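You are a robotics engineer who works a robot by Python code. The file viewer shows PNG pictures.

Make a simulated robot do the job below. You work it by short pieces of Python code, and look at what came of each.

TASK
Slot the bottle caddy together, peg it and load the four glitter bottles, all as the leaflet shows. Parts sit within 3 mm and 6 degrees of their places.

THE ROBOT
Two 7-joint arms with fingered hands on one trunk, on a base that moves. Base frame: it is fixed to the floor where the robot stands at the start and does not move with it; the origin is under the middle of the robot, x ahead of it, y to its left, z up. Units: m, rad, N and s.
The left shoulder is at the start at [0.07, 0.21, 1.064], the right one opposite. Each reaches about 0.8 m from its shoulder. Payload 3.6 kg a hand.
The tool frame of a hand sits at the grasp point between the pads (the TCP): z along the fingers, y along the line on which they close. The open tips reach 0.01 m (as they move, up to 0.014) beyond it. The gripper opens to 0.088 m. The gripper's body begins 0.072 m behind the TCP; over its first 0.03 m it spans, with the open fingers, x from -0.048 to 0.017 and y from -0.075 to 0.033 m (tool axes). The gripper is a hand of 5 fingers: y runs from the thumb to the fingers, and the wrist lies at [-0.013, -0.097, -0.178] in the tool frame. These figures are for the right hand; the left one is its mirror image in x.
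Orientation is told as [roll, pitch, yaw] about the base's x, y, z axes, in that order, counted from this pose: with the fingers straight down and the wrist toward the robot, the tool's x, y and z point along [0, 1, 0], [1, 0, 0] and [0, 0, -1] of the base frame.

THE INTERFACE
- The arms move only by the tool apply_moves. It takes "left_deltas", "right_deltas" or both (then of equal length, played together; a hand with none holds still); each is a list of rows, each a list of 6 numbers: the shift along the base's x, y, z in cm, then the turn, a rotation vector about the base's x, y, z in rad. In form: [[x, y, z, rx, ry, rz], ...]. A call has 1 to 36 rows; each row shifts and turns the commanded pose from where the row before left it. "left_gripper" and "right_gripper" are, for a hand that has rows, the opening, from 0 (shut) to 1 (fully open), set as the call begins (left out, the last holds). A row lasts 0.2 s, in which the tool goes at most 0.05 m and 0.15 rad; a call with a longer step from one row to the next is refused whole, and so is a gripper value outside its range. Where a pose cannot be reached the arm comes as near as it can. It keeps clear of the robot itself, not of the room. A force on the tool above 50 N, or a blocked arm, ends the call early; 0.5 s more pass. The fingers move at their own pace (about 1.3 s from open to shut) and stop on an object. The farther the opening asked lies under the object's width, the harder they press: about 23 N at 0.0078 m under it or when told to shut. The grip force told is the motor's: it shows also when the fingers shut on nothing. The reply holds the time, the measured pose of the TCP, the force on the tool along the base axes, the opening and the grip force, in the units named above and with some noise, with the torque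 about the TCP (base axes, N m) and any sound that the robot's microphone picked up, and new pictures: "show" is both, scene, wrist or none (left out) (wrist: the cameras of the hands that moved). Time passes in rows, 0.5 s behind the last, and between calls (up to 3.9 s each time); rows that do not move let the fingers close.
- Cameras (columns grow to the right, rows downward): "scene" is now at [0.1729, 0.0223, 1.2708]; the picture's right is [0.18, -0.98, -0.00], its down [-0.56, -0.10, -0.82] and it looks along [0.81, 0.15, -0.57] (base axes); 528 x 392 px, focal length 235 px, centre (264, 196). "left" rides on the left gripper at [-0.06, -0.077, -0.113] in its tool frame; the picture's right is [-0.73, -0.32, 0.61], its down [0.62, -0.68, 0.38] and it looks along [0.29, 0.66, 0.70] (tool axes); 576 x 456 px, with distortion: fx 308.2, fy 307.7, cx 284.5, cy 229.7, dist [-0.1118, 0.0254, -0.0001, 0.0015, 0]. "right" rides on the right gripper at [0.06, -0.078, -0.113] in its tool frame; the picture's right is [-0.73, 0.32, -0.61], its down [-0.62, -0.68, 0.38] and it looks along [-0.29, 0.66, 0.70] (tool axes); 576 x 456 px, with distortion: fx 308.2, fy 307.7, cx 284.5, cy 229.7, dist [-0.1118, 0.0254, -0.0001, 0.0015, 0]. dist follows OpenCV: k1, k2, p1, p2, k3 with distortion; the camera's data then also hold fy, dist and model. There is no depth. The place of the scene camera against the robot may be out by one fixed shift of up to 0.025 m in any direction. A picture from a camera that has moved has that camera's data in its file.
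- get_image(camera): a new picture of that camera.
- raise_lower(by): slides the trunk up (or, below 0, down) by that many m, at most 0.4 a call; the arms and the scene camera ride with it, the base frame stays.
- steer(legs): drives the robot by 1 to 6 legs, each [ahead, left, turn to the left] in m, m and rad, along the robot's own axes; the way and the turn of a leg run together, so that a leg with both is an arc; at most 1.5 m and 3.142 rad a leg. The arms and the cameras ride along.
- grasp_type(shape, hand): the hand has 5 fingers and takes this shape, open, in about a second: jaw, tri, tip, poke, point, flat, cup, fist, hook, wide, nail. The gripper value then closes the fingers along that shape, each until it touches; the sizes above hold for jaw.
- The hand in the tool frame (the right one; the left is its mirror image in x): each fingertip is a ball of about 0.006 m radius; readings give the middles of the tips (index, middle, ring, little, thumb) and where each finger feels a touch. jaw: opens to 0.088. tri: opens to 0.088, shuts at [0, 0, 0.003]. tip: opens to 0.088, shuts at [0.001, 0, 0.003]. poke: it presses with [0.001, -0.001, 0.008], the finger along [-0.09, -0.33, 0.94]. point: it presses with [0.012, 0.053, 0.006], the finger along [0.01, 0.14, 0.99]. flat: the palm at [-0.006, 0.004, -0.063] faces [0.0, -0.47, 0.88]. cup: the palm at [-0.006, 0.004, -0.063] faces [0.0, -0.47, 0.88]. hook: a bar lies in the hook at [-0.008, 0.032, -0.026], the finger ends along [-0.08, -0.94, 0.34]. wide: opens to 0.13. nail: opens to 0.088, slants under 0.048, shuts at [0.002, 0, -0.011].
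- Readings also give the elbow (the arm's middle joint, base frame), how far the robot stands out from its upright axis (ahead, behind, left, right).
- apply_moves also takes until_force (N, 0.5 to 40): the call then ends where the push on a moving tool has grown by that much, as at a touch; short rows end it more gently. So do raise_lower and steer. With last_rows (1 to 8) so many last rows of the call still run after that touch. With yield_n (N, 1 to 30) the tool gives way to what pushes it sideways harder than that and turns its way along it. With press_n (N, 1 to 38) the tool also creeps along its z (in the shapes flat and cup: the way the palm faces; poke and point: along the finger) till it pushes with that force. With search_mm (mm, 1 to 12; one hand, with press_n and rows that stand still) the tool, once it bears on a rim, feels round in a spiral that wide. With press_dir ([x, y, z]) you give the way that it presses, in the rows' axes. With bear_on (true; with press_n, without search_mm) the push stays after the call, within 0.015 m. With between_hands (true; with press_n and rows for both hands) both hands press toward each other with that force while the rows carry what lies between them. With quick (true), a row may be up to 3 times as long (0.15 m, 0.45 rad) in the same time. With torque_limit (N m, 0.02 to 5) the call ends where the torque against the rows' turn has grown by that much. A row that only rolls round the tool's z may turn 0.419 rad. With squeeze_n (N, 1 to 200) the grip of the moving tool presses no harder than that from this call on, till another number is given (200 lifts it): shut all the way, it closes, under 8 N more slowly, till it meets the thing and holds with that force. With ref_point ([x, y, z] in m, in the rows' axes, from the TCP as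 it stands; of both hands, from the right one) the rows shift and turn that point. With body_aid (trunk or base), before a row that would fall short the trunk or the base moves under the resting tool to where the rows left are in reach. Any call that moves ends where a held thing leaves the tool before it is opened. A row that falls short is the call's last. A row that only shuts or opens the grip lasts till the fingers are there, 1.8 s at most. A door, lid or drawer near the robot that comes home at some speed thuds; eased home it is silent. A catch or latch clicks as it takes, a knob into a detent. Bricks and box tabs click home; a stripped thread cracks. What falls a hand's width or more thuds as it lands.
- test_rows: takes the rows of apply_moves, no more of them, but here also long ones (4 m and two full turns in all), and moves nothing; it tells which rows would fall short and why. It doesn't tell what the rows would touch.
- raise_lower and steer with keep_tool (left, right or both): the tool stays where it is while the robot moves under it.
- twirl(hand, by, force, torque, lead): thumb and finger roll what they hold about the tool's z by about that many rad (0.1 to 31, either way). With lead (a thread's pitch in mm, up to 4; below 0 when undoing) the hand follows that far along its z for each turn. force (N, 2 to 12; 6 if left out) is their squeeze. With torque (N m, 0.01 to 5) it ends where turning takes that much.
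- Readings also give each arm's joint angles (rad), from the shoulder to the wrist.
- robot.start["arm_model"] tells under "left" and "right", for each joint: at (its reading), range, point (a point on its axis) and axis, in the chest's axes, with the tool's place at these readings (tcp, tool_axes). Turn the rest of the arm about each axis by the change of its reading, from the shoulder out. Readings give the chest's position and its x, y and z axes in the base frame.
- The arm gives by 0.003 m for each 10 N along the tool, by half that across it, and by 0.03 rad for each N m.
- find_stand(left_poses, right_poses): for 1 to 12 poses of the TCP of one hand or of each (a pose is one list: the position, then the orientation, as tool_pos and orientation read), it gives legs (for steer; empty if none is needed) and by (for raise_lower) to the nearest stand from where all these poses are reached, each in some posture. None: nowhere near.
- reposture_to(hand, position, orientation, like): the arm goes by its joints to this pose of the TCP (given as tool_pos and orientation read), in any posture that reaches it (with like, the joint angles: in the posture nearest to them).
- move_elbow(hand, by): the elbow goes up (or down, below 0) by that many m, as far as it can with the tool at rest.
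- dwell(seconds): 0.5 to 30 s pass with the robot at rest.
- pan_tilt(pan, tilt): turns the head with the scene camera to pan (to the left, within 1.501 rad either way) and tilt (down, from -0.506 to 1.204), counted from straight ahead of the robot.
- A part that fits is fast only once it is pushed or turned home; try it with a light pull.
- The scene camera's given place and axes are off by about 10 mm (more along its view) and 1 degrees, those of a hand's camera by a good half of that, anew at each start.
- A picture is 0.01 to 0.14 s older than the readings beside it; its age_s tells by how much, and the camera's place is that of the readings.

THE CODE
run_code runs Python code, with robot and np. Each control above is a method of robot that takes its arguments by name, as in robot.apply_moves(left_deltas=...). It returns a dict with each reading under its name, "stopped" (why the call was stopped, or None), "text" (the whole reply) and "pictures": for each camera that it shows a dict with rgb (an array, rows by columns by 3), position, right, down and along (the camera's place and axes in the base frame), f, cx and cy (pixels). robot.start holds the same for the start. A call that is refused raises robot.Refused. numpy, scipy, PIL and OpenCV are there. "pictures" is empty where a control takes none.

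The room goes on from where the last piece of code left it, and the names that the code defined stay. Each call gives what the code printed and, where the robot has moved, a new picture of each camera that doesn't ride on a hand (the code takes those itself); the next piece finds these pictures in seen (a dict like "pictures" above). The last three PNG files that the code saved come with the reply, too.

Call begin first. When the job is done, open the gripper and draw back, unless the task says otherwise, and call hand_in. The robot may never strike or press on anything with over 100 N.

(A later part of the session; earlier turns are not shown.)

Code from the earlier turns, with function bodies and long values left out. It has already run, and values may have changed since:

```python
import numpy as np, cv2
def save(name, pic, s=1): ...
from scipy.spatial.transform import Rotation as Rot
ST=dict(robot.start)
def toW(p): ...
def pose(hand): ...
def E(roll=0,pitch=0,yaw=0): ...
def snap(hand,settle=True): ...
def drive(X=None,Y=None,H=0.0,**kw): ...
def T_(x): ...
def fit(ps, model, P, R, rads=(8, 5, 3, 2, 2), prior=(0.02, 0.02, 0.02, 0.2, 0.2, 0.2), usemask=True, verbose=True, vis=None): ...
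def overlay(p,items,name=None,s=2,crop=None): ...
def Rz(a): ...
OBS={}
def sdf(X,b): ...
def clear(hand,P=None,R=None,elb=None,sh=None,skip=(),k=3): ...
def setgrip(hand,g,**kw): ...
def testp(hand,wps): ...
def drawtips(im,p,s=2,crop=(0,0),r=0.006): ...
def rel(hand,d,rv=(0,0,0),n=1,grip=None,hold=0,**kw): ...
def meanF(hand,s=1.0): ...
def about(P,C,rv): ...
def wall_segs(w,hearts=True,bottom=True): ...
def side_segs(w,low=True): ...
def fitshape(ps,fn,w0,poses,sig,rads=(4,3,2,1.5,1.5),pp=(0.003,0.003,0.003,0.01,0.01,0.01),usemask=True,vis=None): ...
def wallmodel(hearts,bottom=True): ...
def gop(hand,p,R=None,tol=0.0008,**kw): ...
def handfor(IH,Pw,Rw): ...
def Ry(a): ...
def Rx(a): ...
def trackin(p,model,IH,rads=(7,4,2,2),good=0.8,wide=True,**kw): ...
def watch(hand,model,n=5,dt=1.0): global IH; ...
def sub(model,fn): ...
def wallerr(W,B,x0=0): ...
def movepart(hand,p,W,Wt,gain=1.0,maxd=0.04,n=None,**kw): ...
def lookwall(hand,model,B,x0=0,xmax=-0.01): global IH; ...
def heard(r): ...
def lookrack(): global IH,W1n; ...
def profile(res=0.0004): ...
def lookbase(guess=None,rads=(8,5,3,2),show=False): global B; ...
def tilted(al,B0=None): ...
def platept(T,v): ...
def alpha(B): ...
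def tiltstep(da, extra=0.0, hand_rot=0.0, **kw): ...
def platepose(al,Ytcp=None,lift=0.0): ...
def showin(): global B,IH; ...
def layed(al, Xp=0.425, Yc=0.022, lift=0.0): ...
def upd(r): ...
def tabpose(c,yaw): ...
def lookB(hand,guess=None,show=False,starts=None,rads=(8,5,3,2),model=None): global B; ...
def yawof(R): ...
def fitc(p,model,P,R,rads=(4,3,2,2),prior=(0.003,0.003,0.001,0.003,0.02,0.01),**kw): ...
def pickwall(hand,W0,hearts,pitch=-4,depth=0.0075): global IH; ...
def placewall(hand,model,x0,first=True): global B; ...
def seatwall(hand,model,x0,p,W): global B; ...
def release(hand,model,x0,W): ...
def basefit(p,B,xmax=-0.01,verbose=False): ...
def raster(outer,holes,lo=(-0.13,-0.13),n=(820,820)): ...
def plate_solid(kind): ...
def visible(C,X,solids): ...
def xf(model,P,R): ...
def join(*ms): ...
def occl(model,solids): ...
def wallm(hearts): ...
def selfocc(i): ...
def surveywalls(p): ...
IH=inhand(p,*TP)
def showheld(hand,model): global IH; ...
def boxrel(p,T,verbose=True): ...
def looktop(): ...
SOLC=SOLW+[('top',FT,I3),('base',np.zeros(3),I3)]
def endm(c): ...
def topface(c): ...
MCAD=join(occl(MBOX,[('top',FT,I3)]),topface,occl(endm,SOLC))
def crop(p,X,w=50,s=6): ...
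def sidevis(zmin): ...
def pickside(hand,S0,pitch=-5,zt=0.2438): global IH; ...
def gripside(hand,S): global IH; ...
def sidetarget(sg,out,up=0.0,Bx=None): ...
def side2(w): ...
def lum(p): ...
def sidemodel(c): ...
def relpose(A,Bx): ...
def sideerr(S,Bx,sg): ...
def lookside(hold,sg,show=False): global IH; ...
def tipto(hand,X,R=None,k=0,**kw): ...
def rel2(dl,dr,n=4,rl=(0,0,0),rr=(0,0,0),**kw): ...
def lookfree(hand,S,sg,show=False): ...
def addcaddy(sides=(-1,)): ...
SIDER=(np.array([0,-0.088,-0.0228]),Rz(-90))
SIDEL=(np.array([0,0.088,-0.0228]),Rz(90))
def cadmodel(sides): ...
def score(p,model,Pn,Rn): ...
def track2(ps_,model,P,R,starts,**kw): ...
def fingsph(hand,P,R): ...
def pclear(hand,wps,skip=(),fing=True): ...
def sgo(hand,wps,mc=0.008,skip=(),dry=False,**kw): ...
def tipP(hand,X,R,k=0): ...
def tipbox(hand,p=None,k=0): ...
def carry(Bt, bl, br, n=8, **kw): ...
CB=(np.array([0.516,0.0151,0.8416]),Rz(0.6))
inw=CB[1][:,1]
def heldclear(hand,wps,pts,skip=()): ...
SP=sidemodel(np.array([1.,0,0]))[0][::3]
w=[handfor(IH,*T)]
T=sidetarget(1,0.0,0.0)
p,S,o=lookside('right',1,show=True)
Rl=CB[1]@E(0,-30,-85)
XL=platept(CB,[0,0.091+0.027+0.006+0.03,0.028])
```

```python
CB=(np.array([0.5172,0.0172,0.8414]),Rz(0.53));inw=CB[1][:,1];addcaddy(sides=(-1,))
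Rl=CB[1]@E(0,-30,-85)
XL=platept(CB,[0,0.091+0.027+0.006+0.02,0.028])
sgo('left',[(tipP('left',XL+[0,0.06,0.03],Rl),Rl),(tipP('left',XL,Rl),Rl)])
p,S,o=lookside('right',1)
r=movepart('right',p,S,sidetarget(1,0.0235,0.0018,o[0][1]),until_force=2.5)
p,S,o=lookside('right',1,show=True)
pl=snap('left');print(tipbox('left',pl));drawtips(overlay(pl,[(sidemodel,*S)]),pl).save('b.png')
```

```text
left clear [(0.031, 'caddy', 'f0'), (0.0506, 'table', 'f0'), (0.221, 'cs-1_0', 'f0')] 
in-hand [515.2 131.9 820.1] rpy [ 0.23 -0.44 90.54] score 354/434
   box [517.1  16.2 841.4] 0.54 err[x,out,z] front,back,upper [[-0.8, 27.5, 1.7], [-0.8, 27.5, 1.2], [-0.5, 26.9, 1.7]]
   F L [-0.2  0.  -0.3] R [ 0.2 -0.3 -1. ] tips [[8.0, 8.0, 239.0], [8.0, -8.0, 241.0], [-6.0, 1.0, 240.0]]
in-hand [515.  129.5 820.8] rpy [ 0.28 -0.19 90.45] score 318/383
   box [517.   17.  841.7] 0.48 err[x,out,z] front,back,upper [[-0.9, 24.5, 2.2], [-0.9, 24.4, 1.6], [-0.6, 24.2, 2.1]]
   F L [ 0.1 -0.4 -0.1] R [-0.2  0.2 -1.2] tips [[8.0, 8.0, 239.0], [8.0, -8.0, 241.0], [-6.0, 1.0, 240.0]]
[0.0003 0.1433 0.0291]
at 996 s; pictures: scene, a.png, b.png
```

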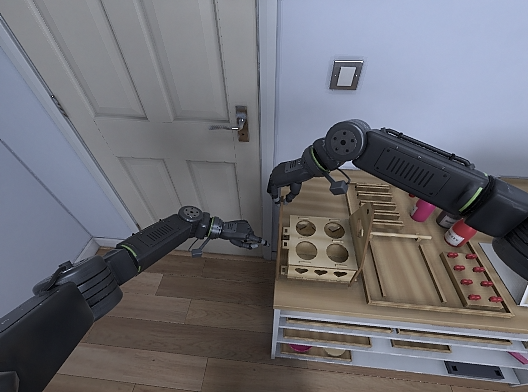

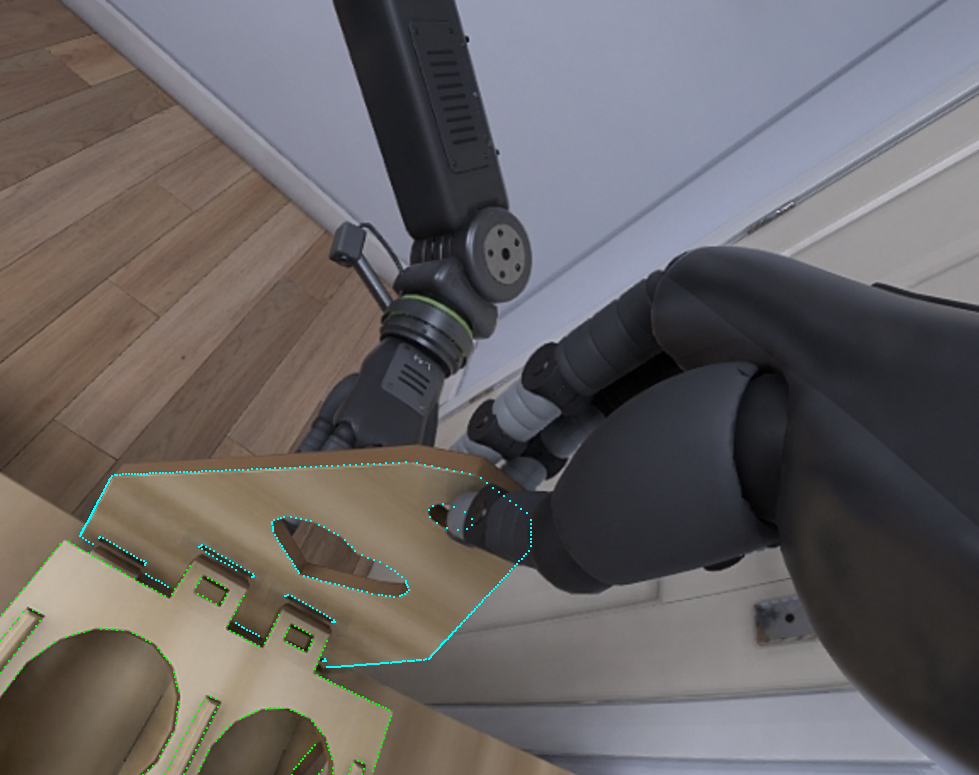

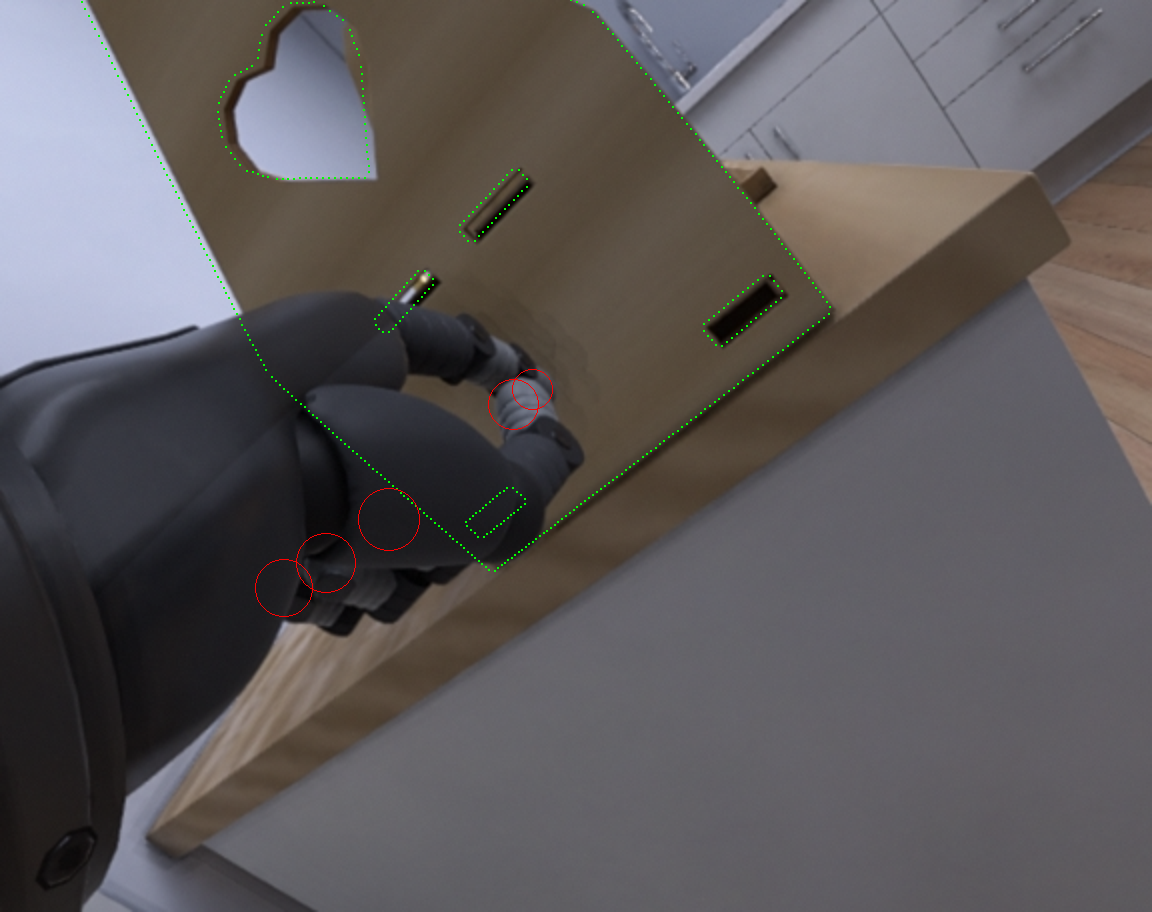

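```python
r=rel('right',[0.0009,0,-0.0015],n=2,hold=1,until_force=2)
p,S,o=lookside('right',1)
e=o[0][0].mean(0)/1000
r=rel('right',-inw*0.005+np.array([-e[0],0,0.0005-e[2]])*0.7,n=4,until_force=2)
p,S,o=lookside('right',1)
r=rel('right',-inw*0.005,n=4,until_force=2)
p,S,o=lookside('right',1,show=True)
pl=snap('left');print(tipbox('left',pl));save('b.png',pl,2)
```

```text
in-hand [517.3 133.5 819.8] rpy [-0.04 -0.9  87.17] score 358/424
   box [516.9  18.  841.7] 0.53 err[x,out,z] front,back,upper [[1.5, 30.6, 0.8], [1.3, 23.8, 0.9], [1.3, 26.0, 1.0]]
   F L [-0.1  0.1  0.1] R [-0.1 -0.2  0.8] tips [[6.0, 7.0, 239.0], [8.0, -5.0, 241.0], [-7.0, 1.0, 240.0]]
in-hand [518.4 132.9 819.9] rpy [-0.06 -2.09 85.98] score 317/374
   box [517.8  16.7 841.9] 0.52 err[x,out,z] front,back,upper [[1.8, 32.1, 0.8], [1.4, 22.9, 0.9], [1.3, 24.7, 1.0]]
   F L [-0.3 -0.1  0.1] R [0.7 0.  1.9] tips [[8.0, 6.0, 239.0], [8.0, -5.0, 241.0], [-5.0, 1.0, 240.0]]
in-hand [518.  131.2 820. ] rpy [-0.02 -2.89 86.61] score 302/362
   box [517.8  17.1 842.1] 0.55 err[x,out,z] front,back,upper [[1.4, 29.2, 0.7], [1.1, 21.2, 0.8], [1.0, 21.3, 0.8]]
   F L [-0.3 -0.2 -0.5] R [ 0.2  0.1 -1. ] tips [[6.0, 8.0, 238.0], [8.0, -5.0, 241.0], [-6.0, 0.0, 241.0]]
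[0.0004 0.1436 0.0292]
at 1002 s; pictures: scene, a.png, b.png
```

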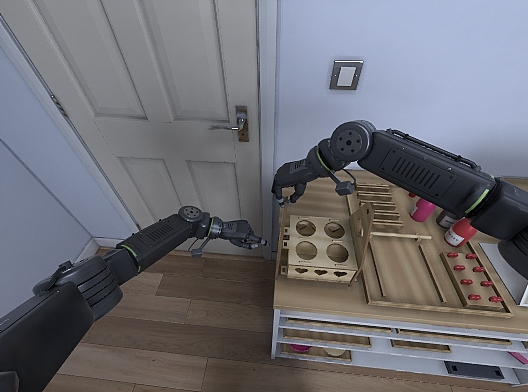

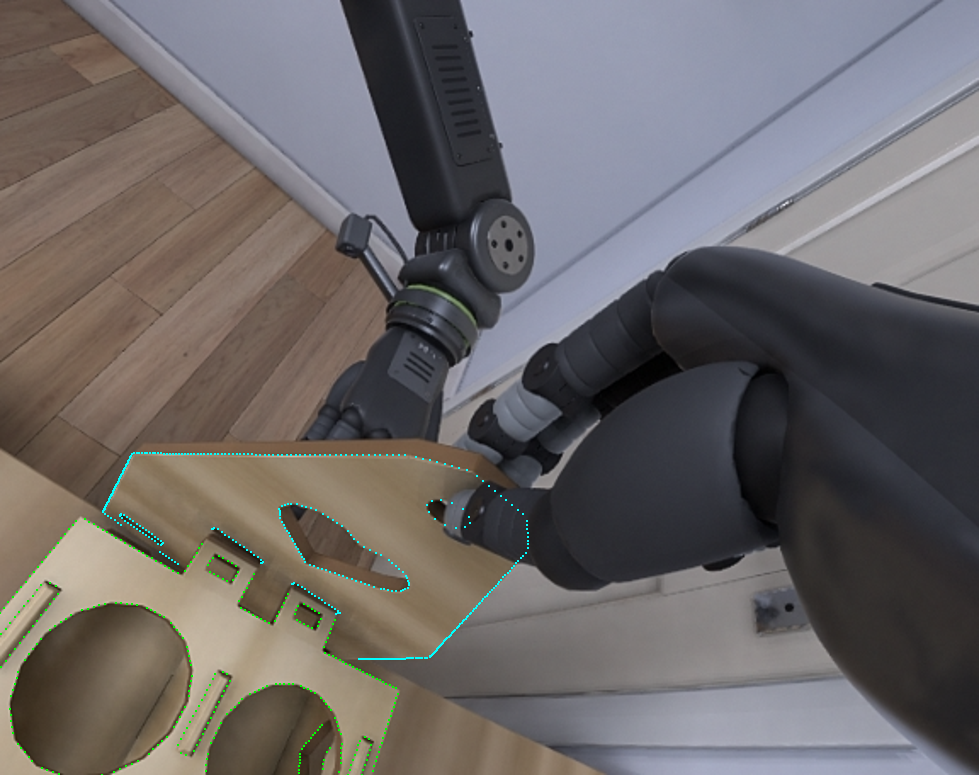

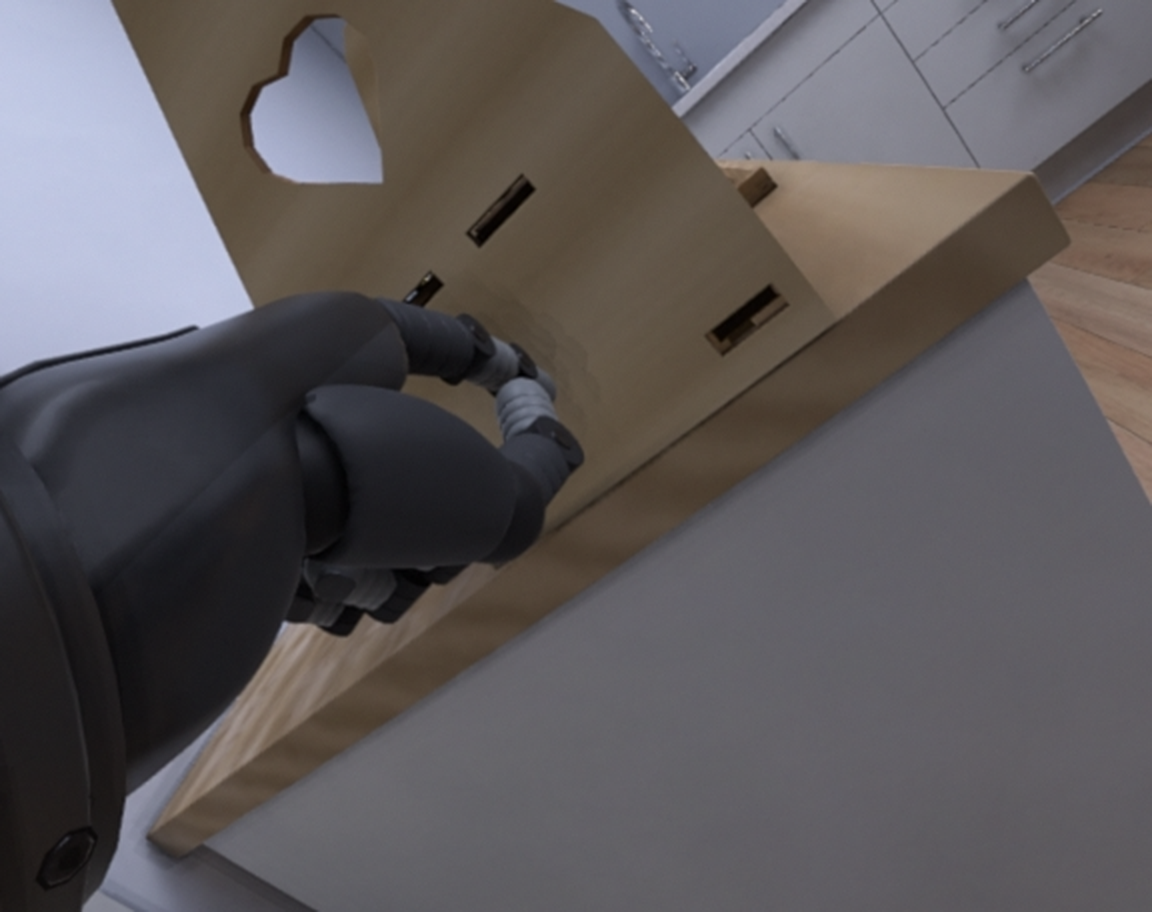

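```python
r=rel('right',[0,0.006,0.002],n=3,hold=1,until_force=3)
p,S,o=lookside('right',1)
r=movepart('right',p,S,sidetarget(1,0.026,0.003,o[0][1]),until_force=2.5,n=4)
p,S,o=lookside('right',1)
r=movepart('right',p,S,sidetarget(1,0.0235,0.0022,o[0][1]),until_force=2.5,n=2)
p,S,o=lookside('right',1,show=True)
```

```text
in-hand [517.9 127.2 821.9] rpy [-0.15 -0.45 90.1 ] score 288/440
   box [517.4  16.5 841.8] 0.55 err[x,out,z] front,back,upper [[1.5, 23.0, 2.7], [1.5, 22.1, 3.0], [1.3, 22.0, 3.1]]
   F L [-0.2  0.2  0.2] R [-0.1 -0.  -1.3] tips [[8.0, 8.0, 239.0], [7.0, -6.0, 241.0], [-5.0, 1.0, 240.0]]
in-hand [510.7 131.8 822.7] rpy [ 0.85 -0.37 89.38] score 341/414
   box [516.9  16.7 841.8] 0.48 err[x,out,z] front,back,upper [[-4.9, 28.1, 4.6], [-4.9, 25.9, 2.8], [-3.8, 26.5, 3.9]]
   F L [ 0.  -0.2  0.5] R [ 0.1 -0.2 -0.9] tips [[7.0, 9.0, 241.0], [7.0, -6.0, 241.0], [-6.0, 1.0, 240.0]]
in-hand [516.2 130.3 822. ] rpy [-0.05 -0.35 88.34] score 333/400
   box [516.9  16.8 841.7] 0.47 err[x,out,z] front,back,upper [[0.2, 27.5, 3.1], [0.1, 23.2, 3.2], [0.1, 24.9, 3.3]]
   F L [-0.2 -0.2  0.3] R [-0.  -0.1 -1. ] tips [[8.0, 9.0, 240.0], [7.0, -6.0, 241.0], [-6.0, 1.0, 240.0]]
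at 1008 s; pictures: scene, a.png
```

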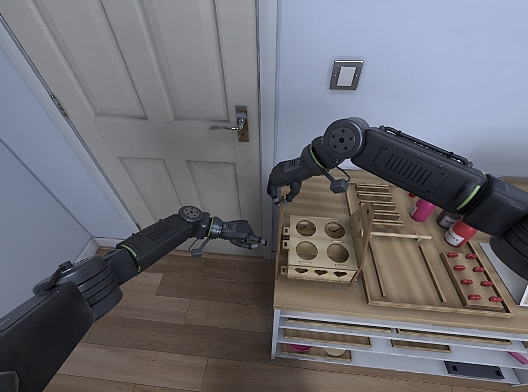

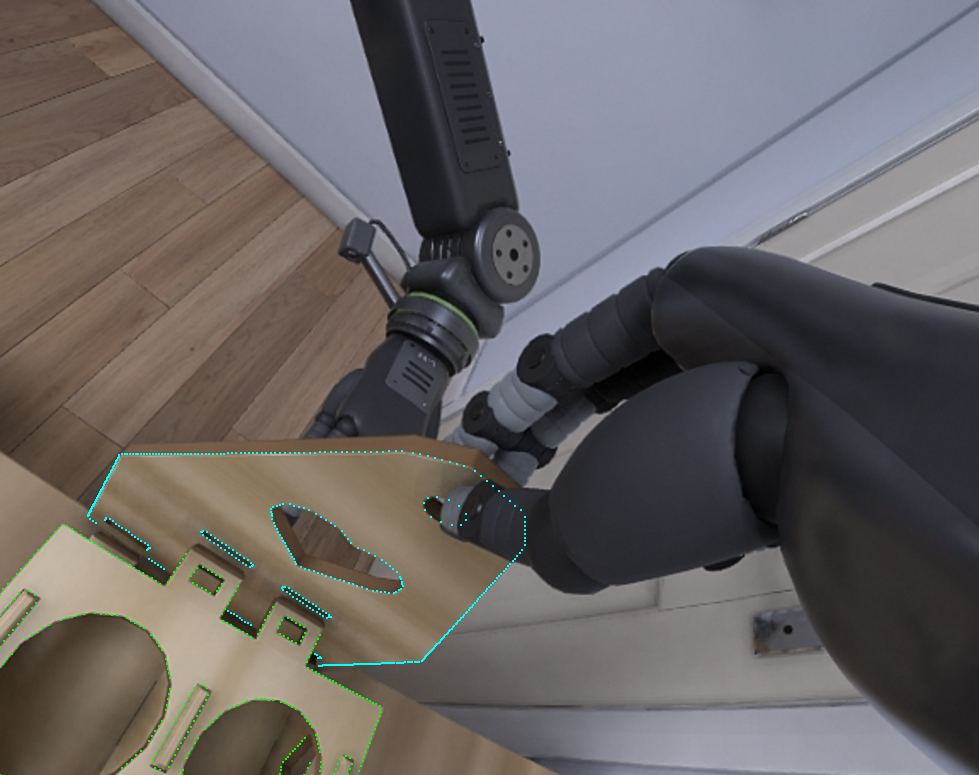

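```python
pl=snap('left');b=tipbox('left',pl);print(b)
r=rel('left',-inw*(b[1]-0.1245),n=5)
p,S,o=lookside('right',1)
e=o[0][0].mean(0)/1000
pl=snap('left');b=tipbox('left',pl);print(b)
r=rel2(-inw*(b[1]-0.1185),-inw*0.003+np.array([0,0,0.0017-e[2]]),n=5,until_force=2.5)
p,S,o=lookside('right',1,show=True)
pl=snap('left');print(tipbox('left',pl));save('b.png',pl,2)
```

```text
[0.0004 0.1436 0.0292]
in-hand [517.1 132.1 821.9] rpy [-0.28 -0.85 86.  ] score 362/429
   box [516.9  16.8 841.7] 0.47 err[x,out,z] front,back,upper [[1.2, 31.6, 2.7], [0.9, 22.6, 3.3], [0.6, 26.0, 3.2]]
   F L [-0.  -0.2  0.2] R [ 0.   0.  -1.2] tips [[7.0, 8.0, 239.0], [7.0, -5.0, 241.0], [-6.0, 0.0, 240.0]]
[0.0017 0.124  0.0291]
in-hand [516.  127.3 818.9] rpy [ 0.06 -0.62 85.5 ] score 305/367
   box [516.7  16.1 841. ] 0.49 err[x,out,z] front,back,upper [[0.5, 28.0, 0.8], [0.1, 18.0, 0.7], [0.3, 22.1, 0.9]]
   F L [-0.  -0.1 -0.3] R [-0.2  0.5 -0.5] tips [[7.0, 8.0, 239.0], [7.0, -5.0, 241.0], [-6.0, 1.0, 240.0]]
[-0.0005  0.1195  0.0293]
at 1013 s; pictures: scene, a.png, b.png
```

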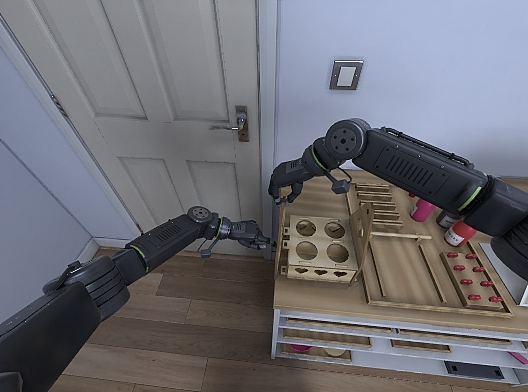

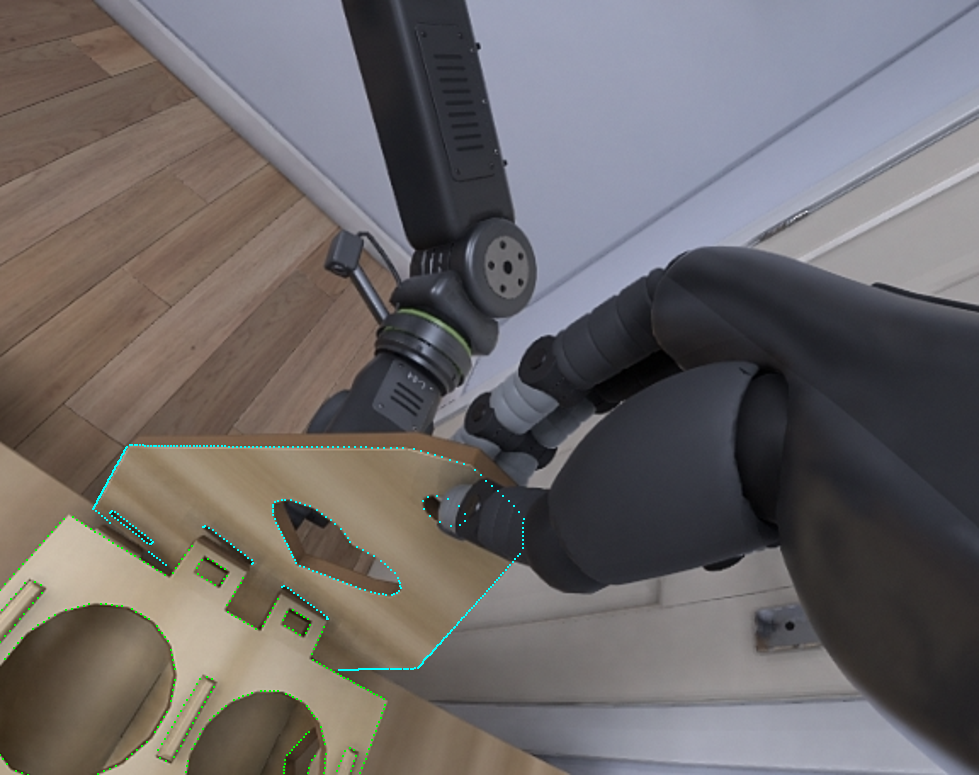

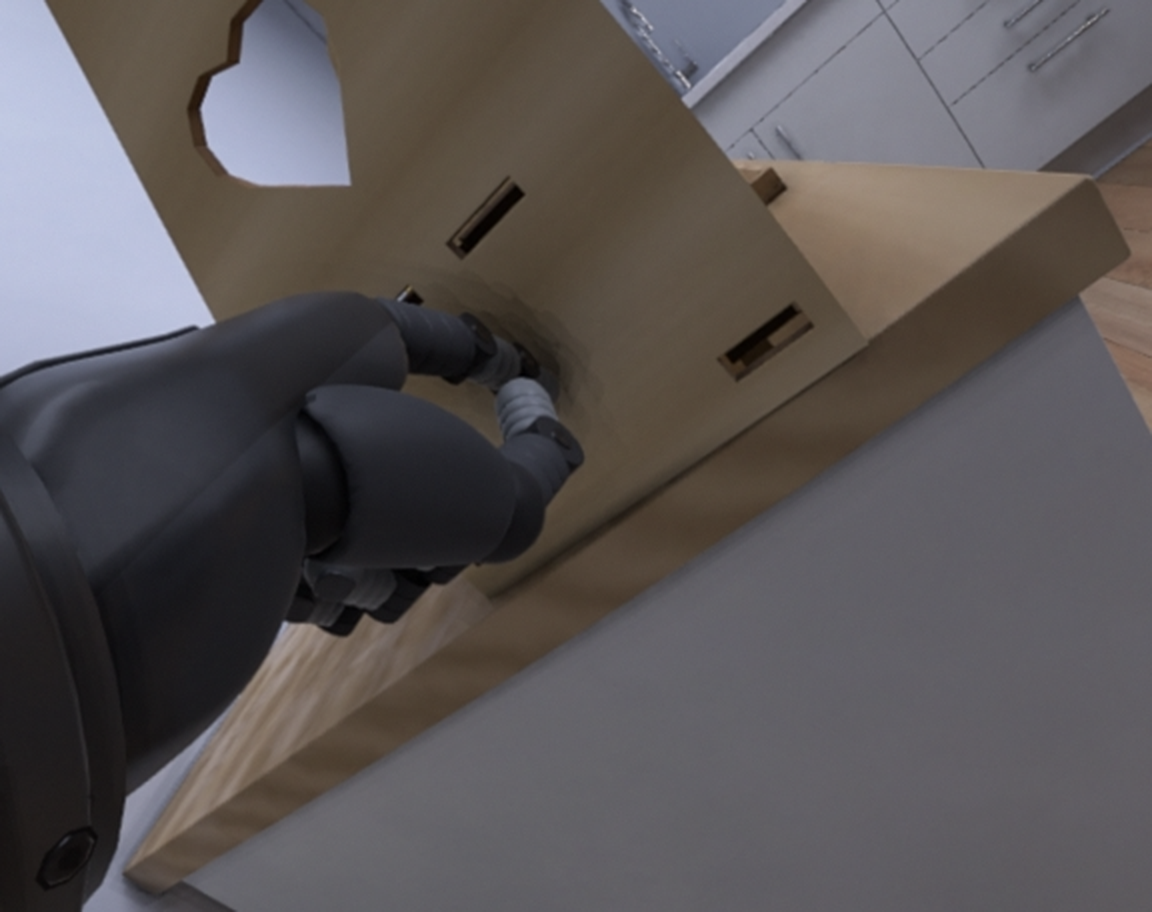

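```python
rel('left',inw*0.005,n=2);rel('left',[-0.03,0,-0.004],n=3)
pl=snap('left');b=tipbox('left',pl);print(b)
r=rel2(-inw*(b[1]-0.1165),-inw*0.004+np.array([0,0,0.0004]),n=6,rr=(0,0,np.radians(4)),until_force=2.5)
p,S,o=lookside('right',1,show=True)
pl=snap('left');print(tipbox('left',pl));save('b.png',pl,2)
```

```text
[-0.0296  0.1243  0.0254]
in-hand [515.9 124.5 820.5] rpy [ 0.34 -0.86 89.38] score 271/316
   box [517.4  15.6 842.2] 0.59 err[x,out,z] front,back,upper [[-0.3, 21.9, 1.3], [-0.3, 19.5, 0.8], [0.0, 19.5, 1.2]]
   F L [-0.3  0.1 -0.1] R [ 0.1  0.1 -3.2] tips [[8.0, 8.0, 239.0], [7.0, -5.0, 241.0], [-6.0, 1.0, 240.0]]
[-0.0283  0.1175  0.0245]
at 1018 s; pictures: scene, a.png, b.png
```

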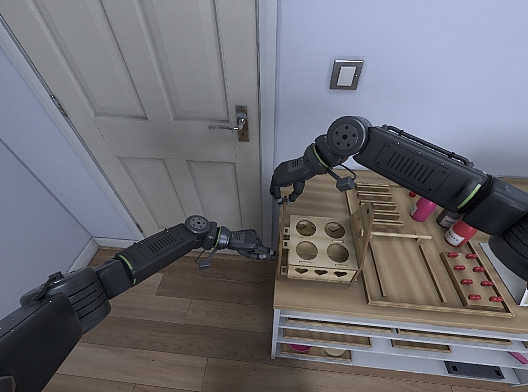

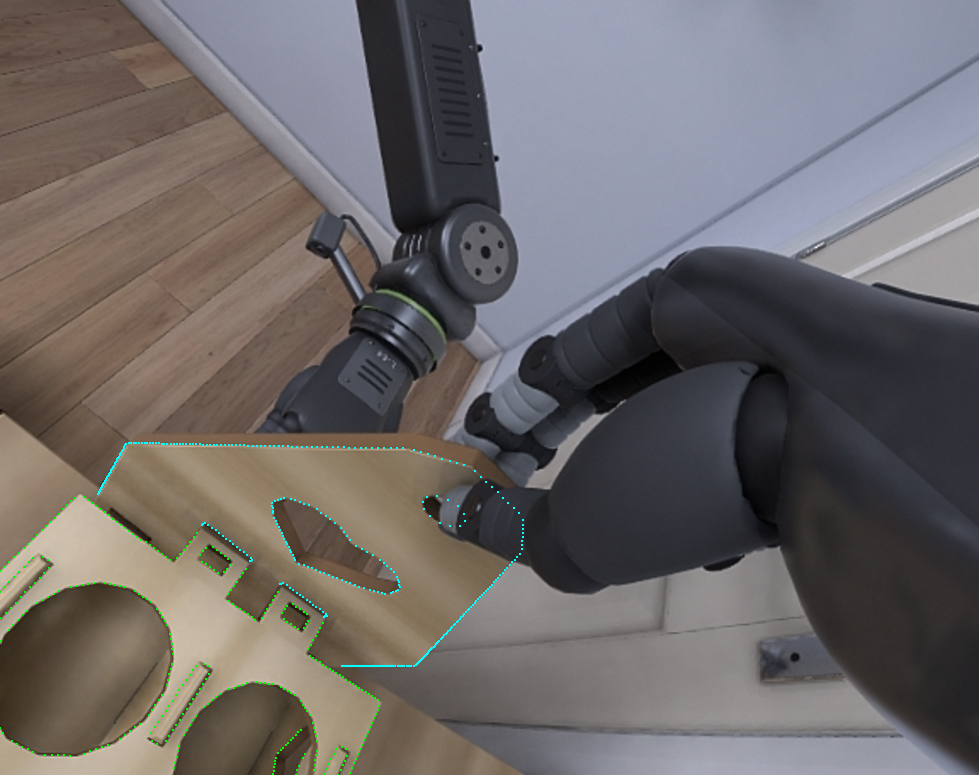

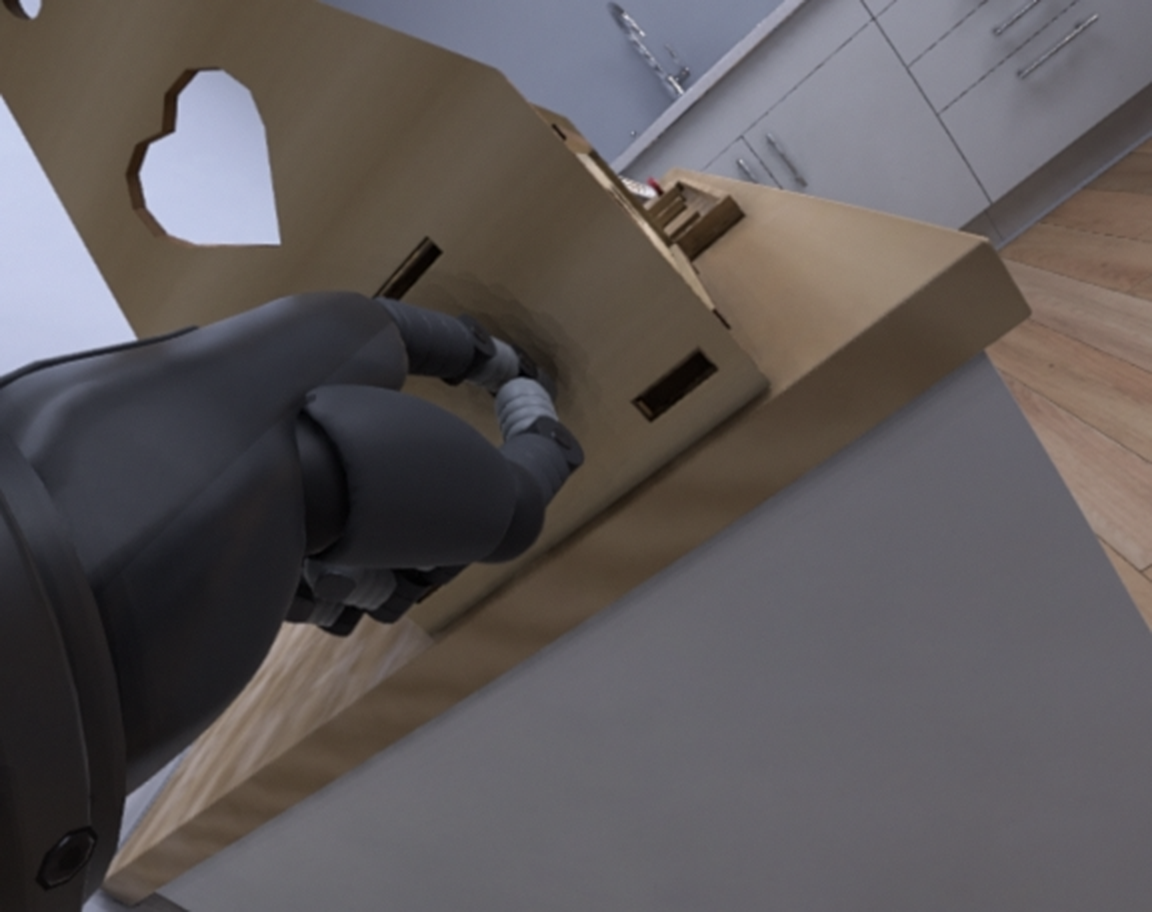

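```python
rel('right',[0,0,-0.0009],hold=2);print(meanF('right'))
r=rel2(-inw*0.006,-inw*0.005,n=6,until_force=2.5)
p,S,o=lookside('right',1,show=True)
pl=snap('left');print(tipbox('left',pl));save('b.png',pl,2)
```

```text
[-0.0596  0.0212 -1.8   ]
in-hand [515.4 119.2 820.3] rpy [ 0.1  -0.88 91.14] score 220/283
   box [517.5  13.7 842.3] 1.07 err[x,out,z] front,back,upper [[-0.1, 17.2, 0.8], [-0.1, 17.3, 0.7], [0.0, 16.1, 0.9]]
   F L [-0.5  1.1 -0.4] R [-0.9 -0.2 -1.2] tips [[8.0, 8.0, 239.0], [7.0, -5.0, 241.0], [-6.0, 1.0, 240.0]]
[-0.0317  0.1111  0.0278]
at 1023 s; pictures: scene, a.png, b.png
```

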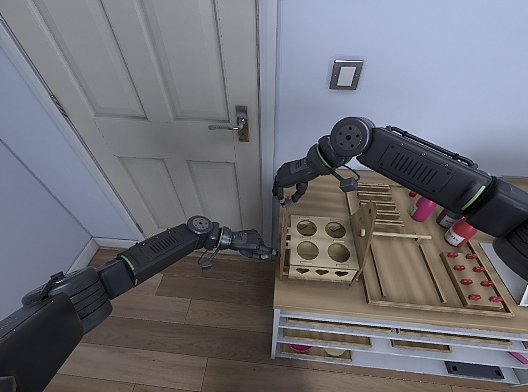

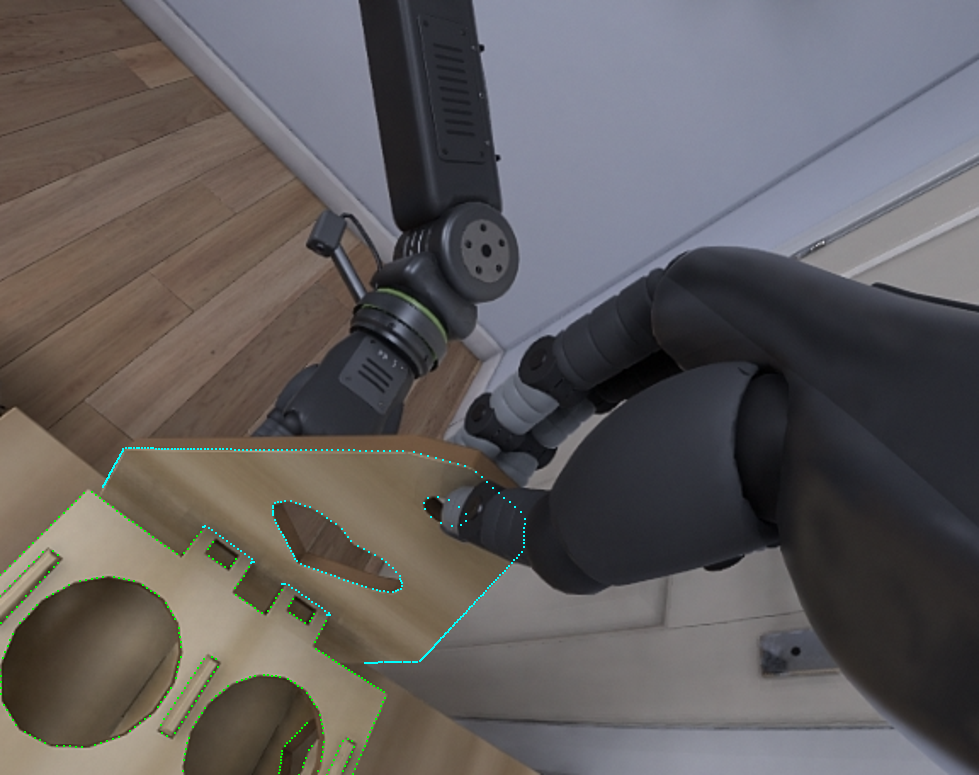

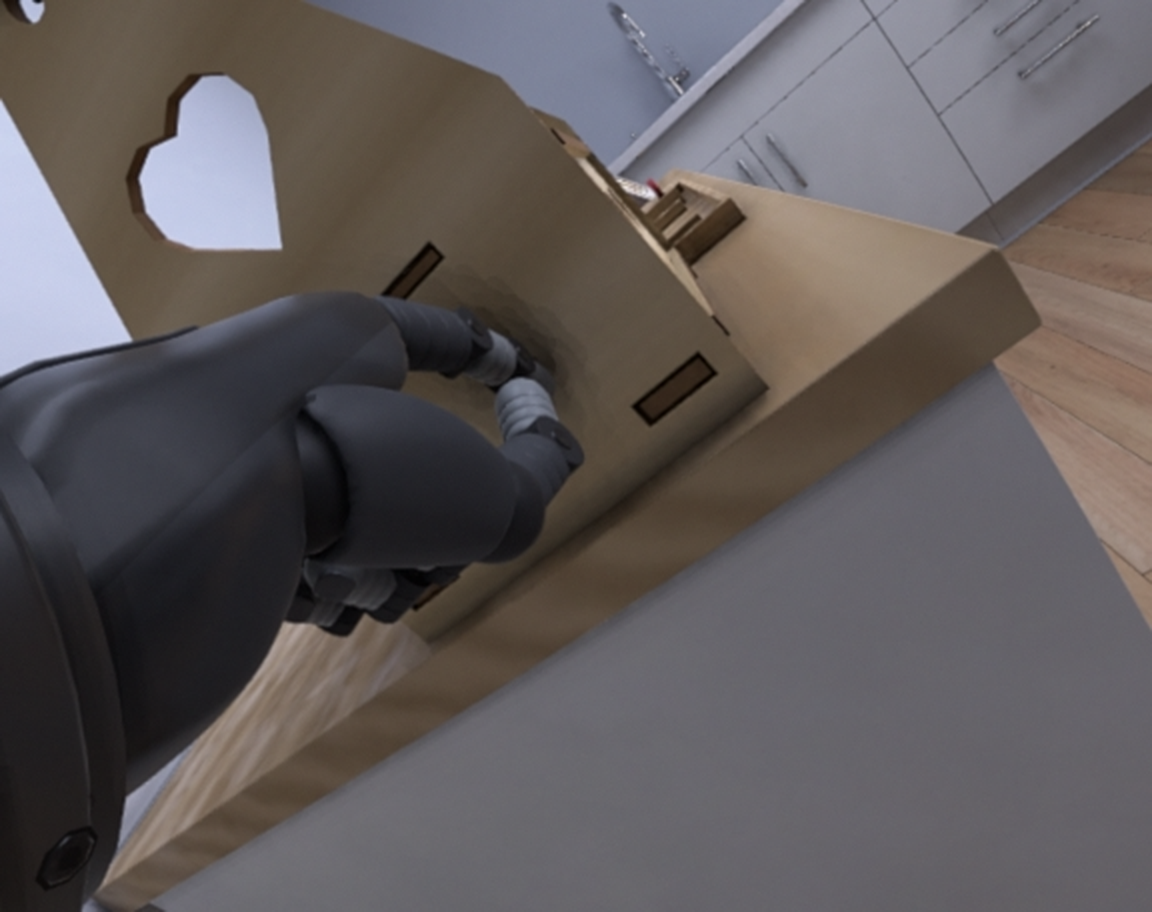

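```python
CB=(np.array([0.5173,0.0142,0.8416]),Rz(1.05));inw=CB[1][:,1]
setgrip('right',0.2)
p,S,e,Bq=lookfree('right',S,1)
r=rel2(-inw*0.004,-inw*0.003,n=5,until_force=2.5)
p,S,e,Bq=lookfree('right',(S[0]-inw*0.003,S[1]),1,show=True)
pl=snap('left');print(tipbox('left',pl));save('b.png',pl,2)
```

```text
track [515.4 118.1 820.1] rpy [ 0.    0.85 91.07] score 199/286
   box [517.5  13.7 842.2] 1.1 err [[-0.1, 16.7, 0.7], [-0.1, 16.7, 0.6], [-0.1, 17.9, 0.8]] F L [0.2 0.1 0.2] R [-0.  -0.2  0.2]
track [515.5 123.5 827. ] rpy [-0.86 -3.77 92.93] score 78/148
   box [517.5  13.  841.3] 1.04 err [[-0.2, 19.4, 7.7], [-0.2, 23.1, 9.4], [-1.2, 16.1, 8.5]] F L [-0.1  0.5  0.1] R [-0.1 -0.4  0.2]
[-0.0277  0.1095  0.0257]
at 1029 s; pictures: scene, a.png, b.png
```

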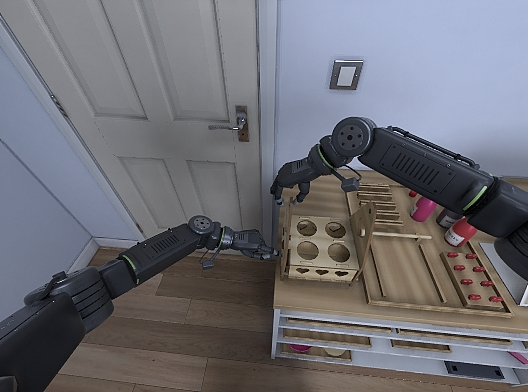

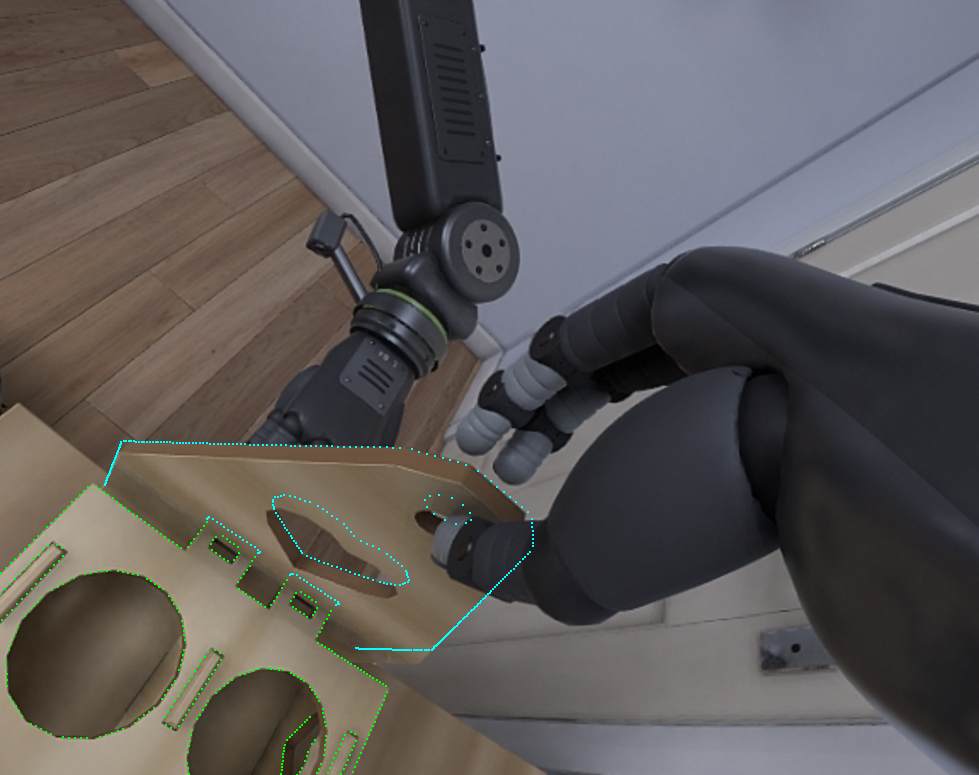

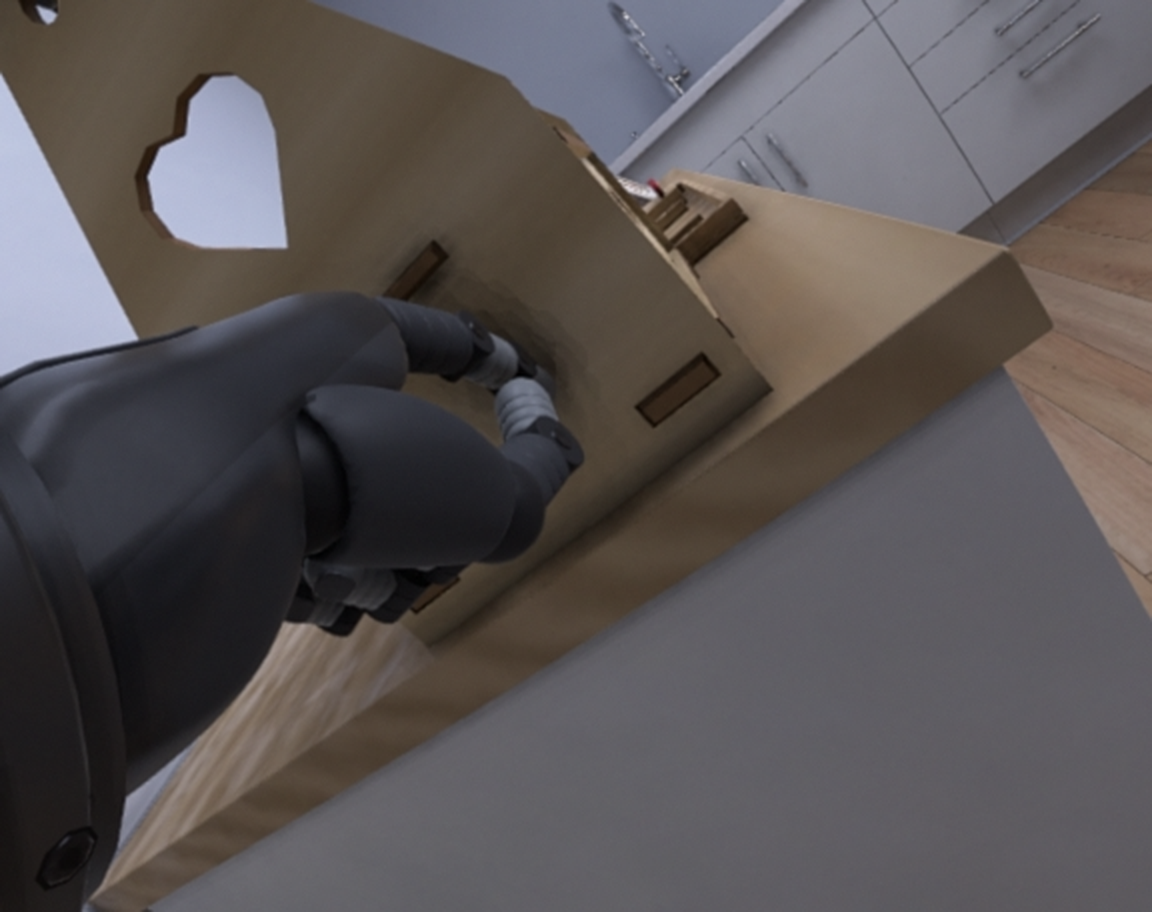

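```python
rel('left',inw*0.005,n=2);rel('left',[0.027,0,-0.018],n=3)
pl=snap('left');b=tipbox('left',pl);print(b)
r=rel2(-inw*(b[1]-0.1065),-inw*0.002,n=8,until_force=2.0)
def twoview(sg,guess,show=True,hands=('left','right')):
    global CB,inw
    ps_=[snap(h_) for h_ in hands]
    S0=sidetarget(sg,guess,0.0002);starts=[]
    for a in(-3,0,3):
        for o in(-0.003,0,0.003):
            dP,dR=about(S0[0],platept(CB,[0,sg*0.088,0.0]),CB[1]@np.array([a,0,0.]));starts.append((dP+o*inw,dR))
    Bi=relpose(CB,S0);sm=occl(sidemodel,[(k,Bi[0]+Bi[1]@P,Bi[1]@R) for k,P,R in SOLC])
    S=track2(ps_,sm,*S0,starts,rads=(6,4,2,2),prior=(0.002,0.01,0.001,0.1,0.005,0.1))
    m=occl(MCAD,[('side',*relpose(S,CB))]+[('side',*(SIDER if sg>0 else SIDEL))])
    Bq=fit(ps_,m,*CB,rads=(5,3,2,2),prior=(0.003,0.003,0.0005,0.001,0.001,0.02),verbose=False)
    print('  box',(Bq[0]*1000).round(1),round(yawof(Bq[1]),2),'err',sideerr(S,Bq,sg).round(1).tolist(),'F L',toW(ST['left_mean force']).round(1),'R',toW(ST['right_mean force']).round(1))
    if show:
        for q,nm in zip(ps_,('a.png','b.png')):overlay(q,[(m,*Bq),(sm,*S)],nm,1.7)
    return ps_,S,Bq
ps_,S,Bq=twoview(1,0.009)
```

```text
[-0.003   0.1142  0.0097]
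track2 [515.5 113.  819.1] rpy [ 0.05 -1.9  90.77] [[136.0, 252.0], [129.0, 254.0]]
  box [517.8  13.7 841.7] 1.03 err [[-0.4, 11.0, 0.3], [-0.4, 10.5, 0.1], [-0.4, 8.2, 0.3]] F L [-0.   1.   0.2] R [0.1 0.1 0.1]
at 1035 s; pictures: scene, a.png, b.png
```

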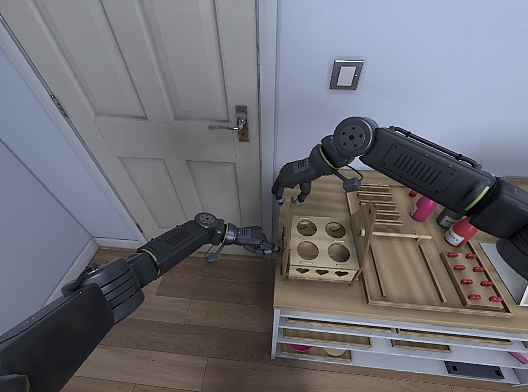

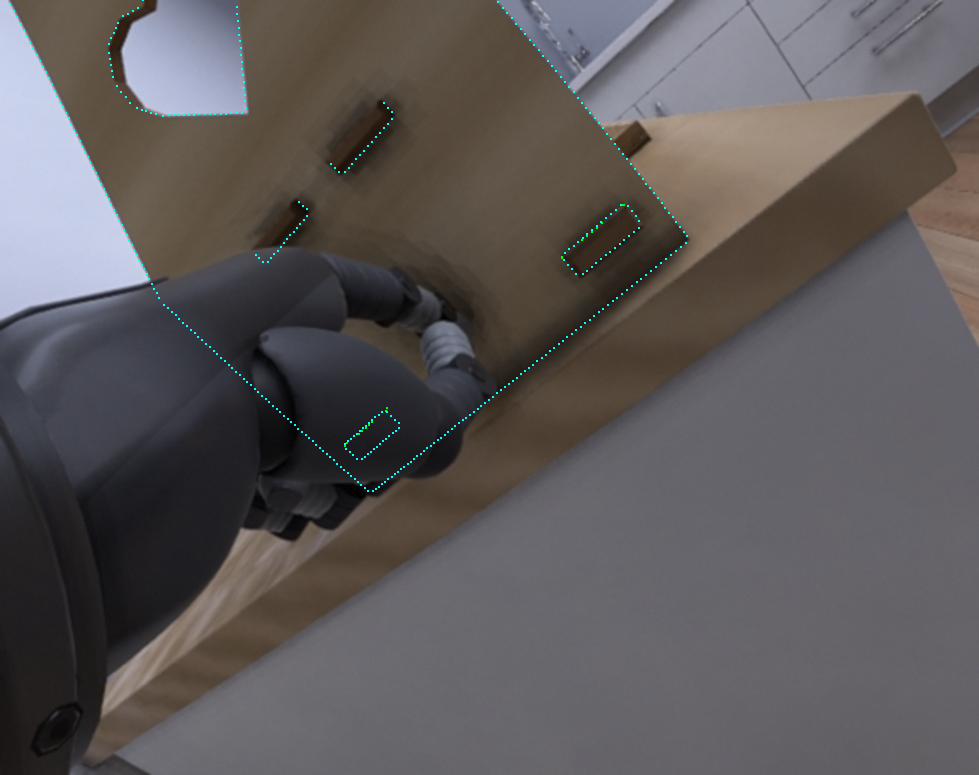

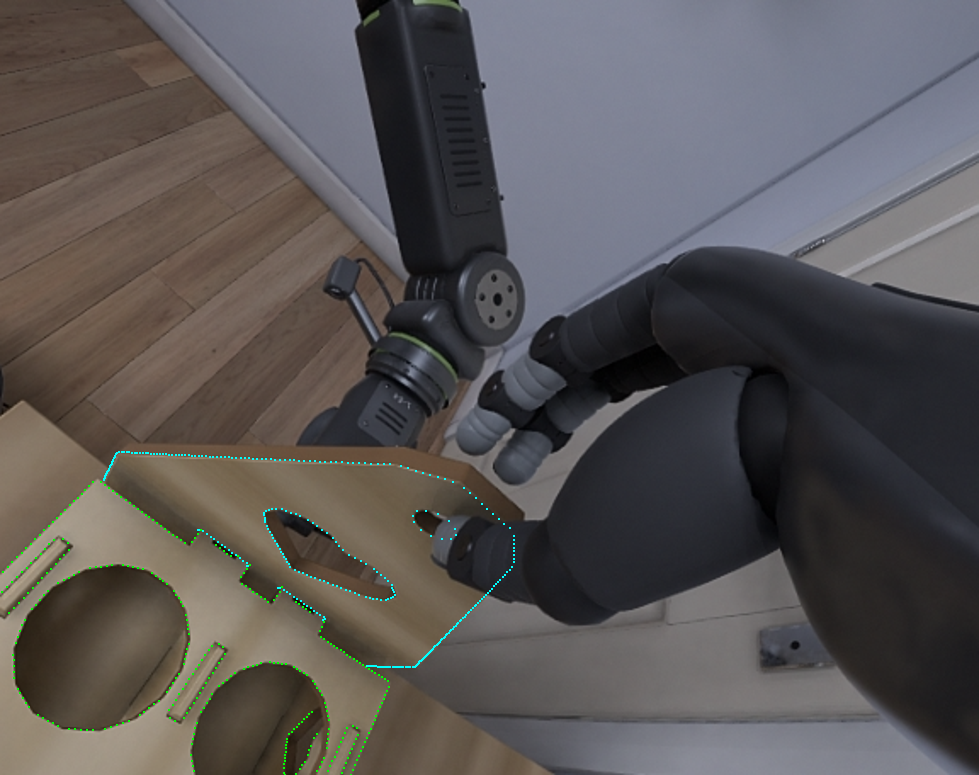

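```python
CB=(np.array([0.5178,0.0137,0.8416]),Rz(1.03));inw=CB[1][:,1]
r=rel2(-inw*0.0095,-inw*0.005,n=10,until_force=2.0)
ps_,S,Bq=twoview(1,0.001)
```

```text
track2 [514.7 102.  819. ] rpy [ 0.01 -0.19 90.96] [[140.0, 226.0], [91.0, 219.0]]
  box [517.3  13.7 842. ] 1.04 err [[-1.0, 0.3, -0.2], [-1.0, 0.2, -0.2], [-1.0, 0.0, -0.0]] F L [-0.1  0.  -0.4] R [-0.1  0.2  0.2]
at 1038 s; pictures: scene, a.png, b.png
```

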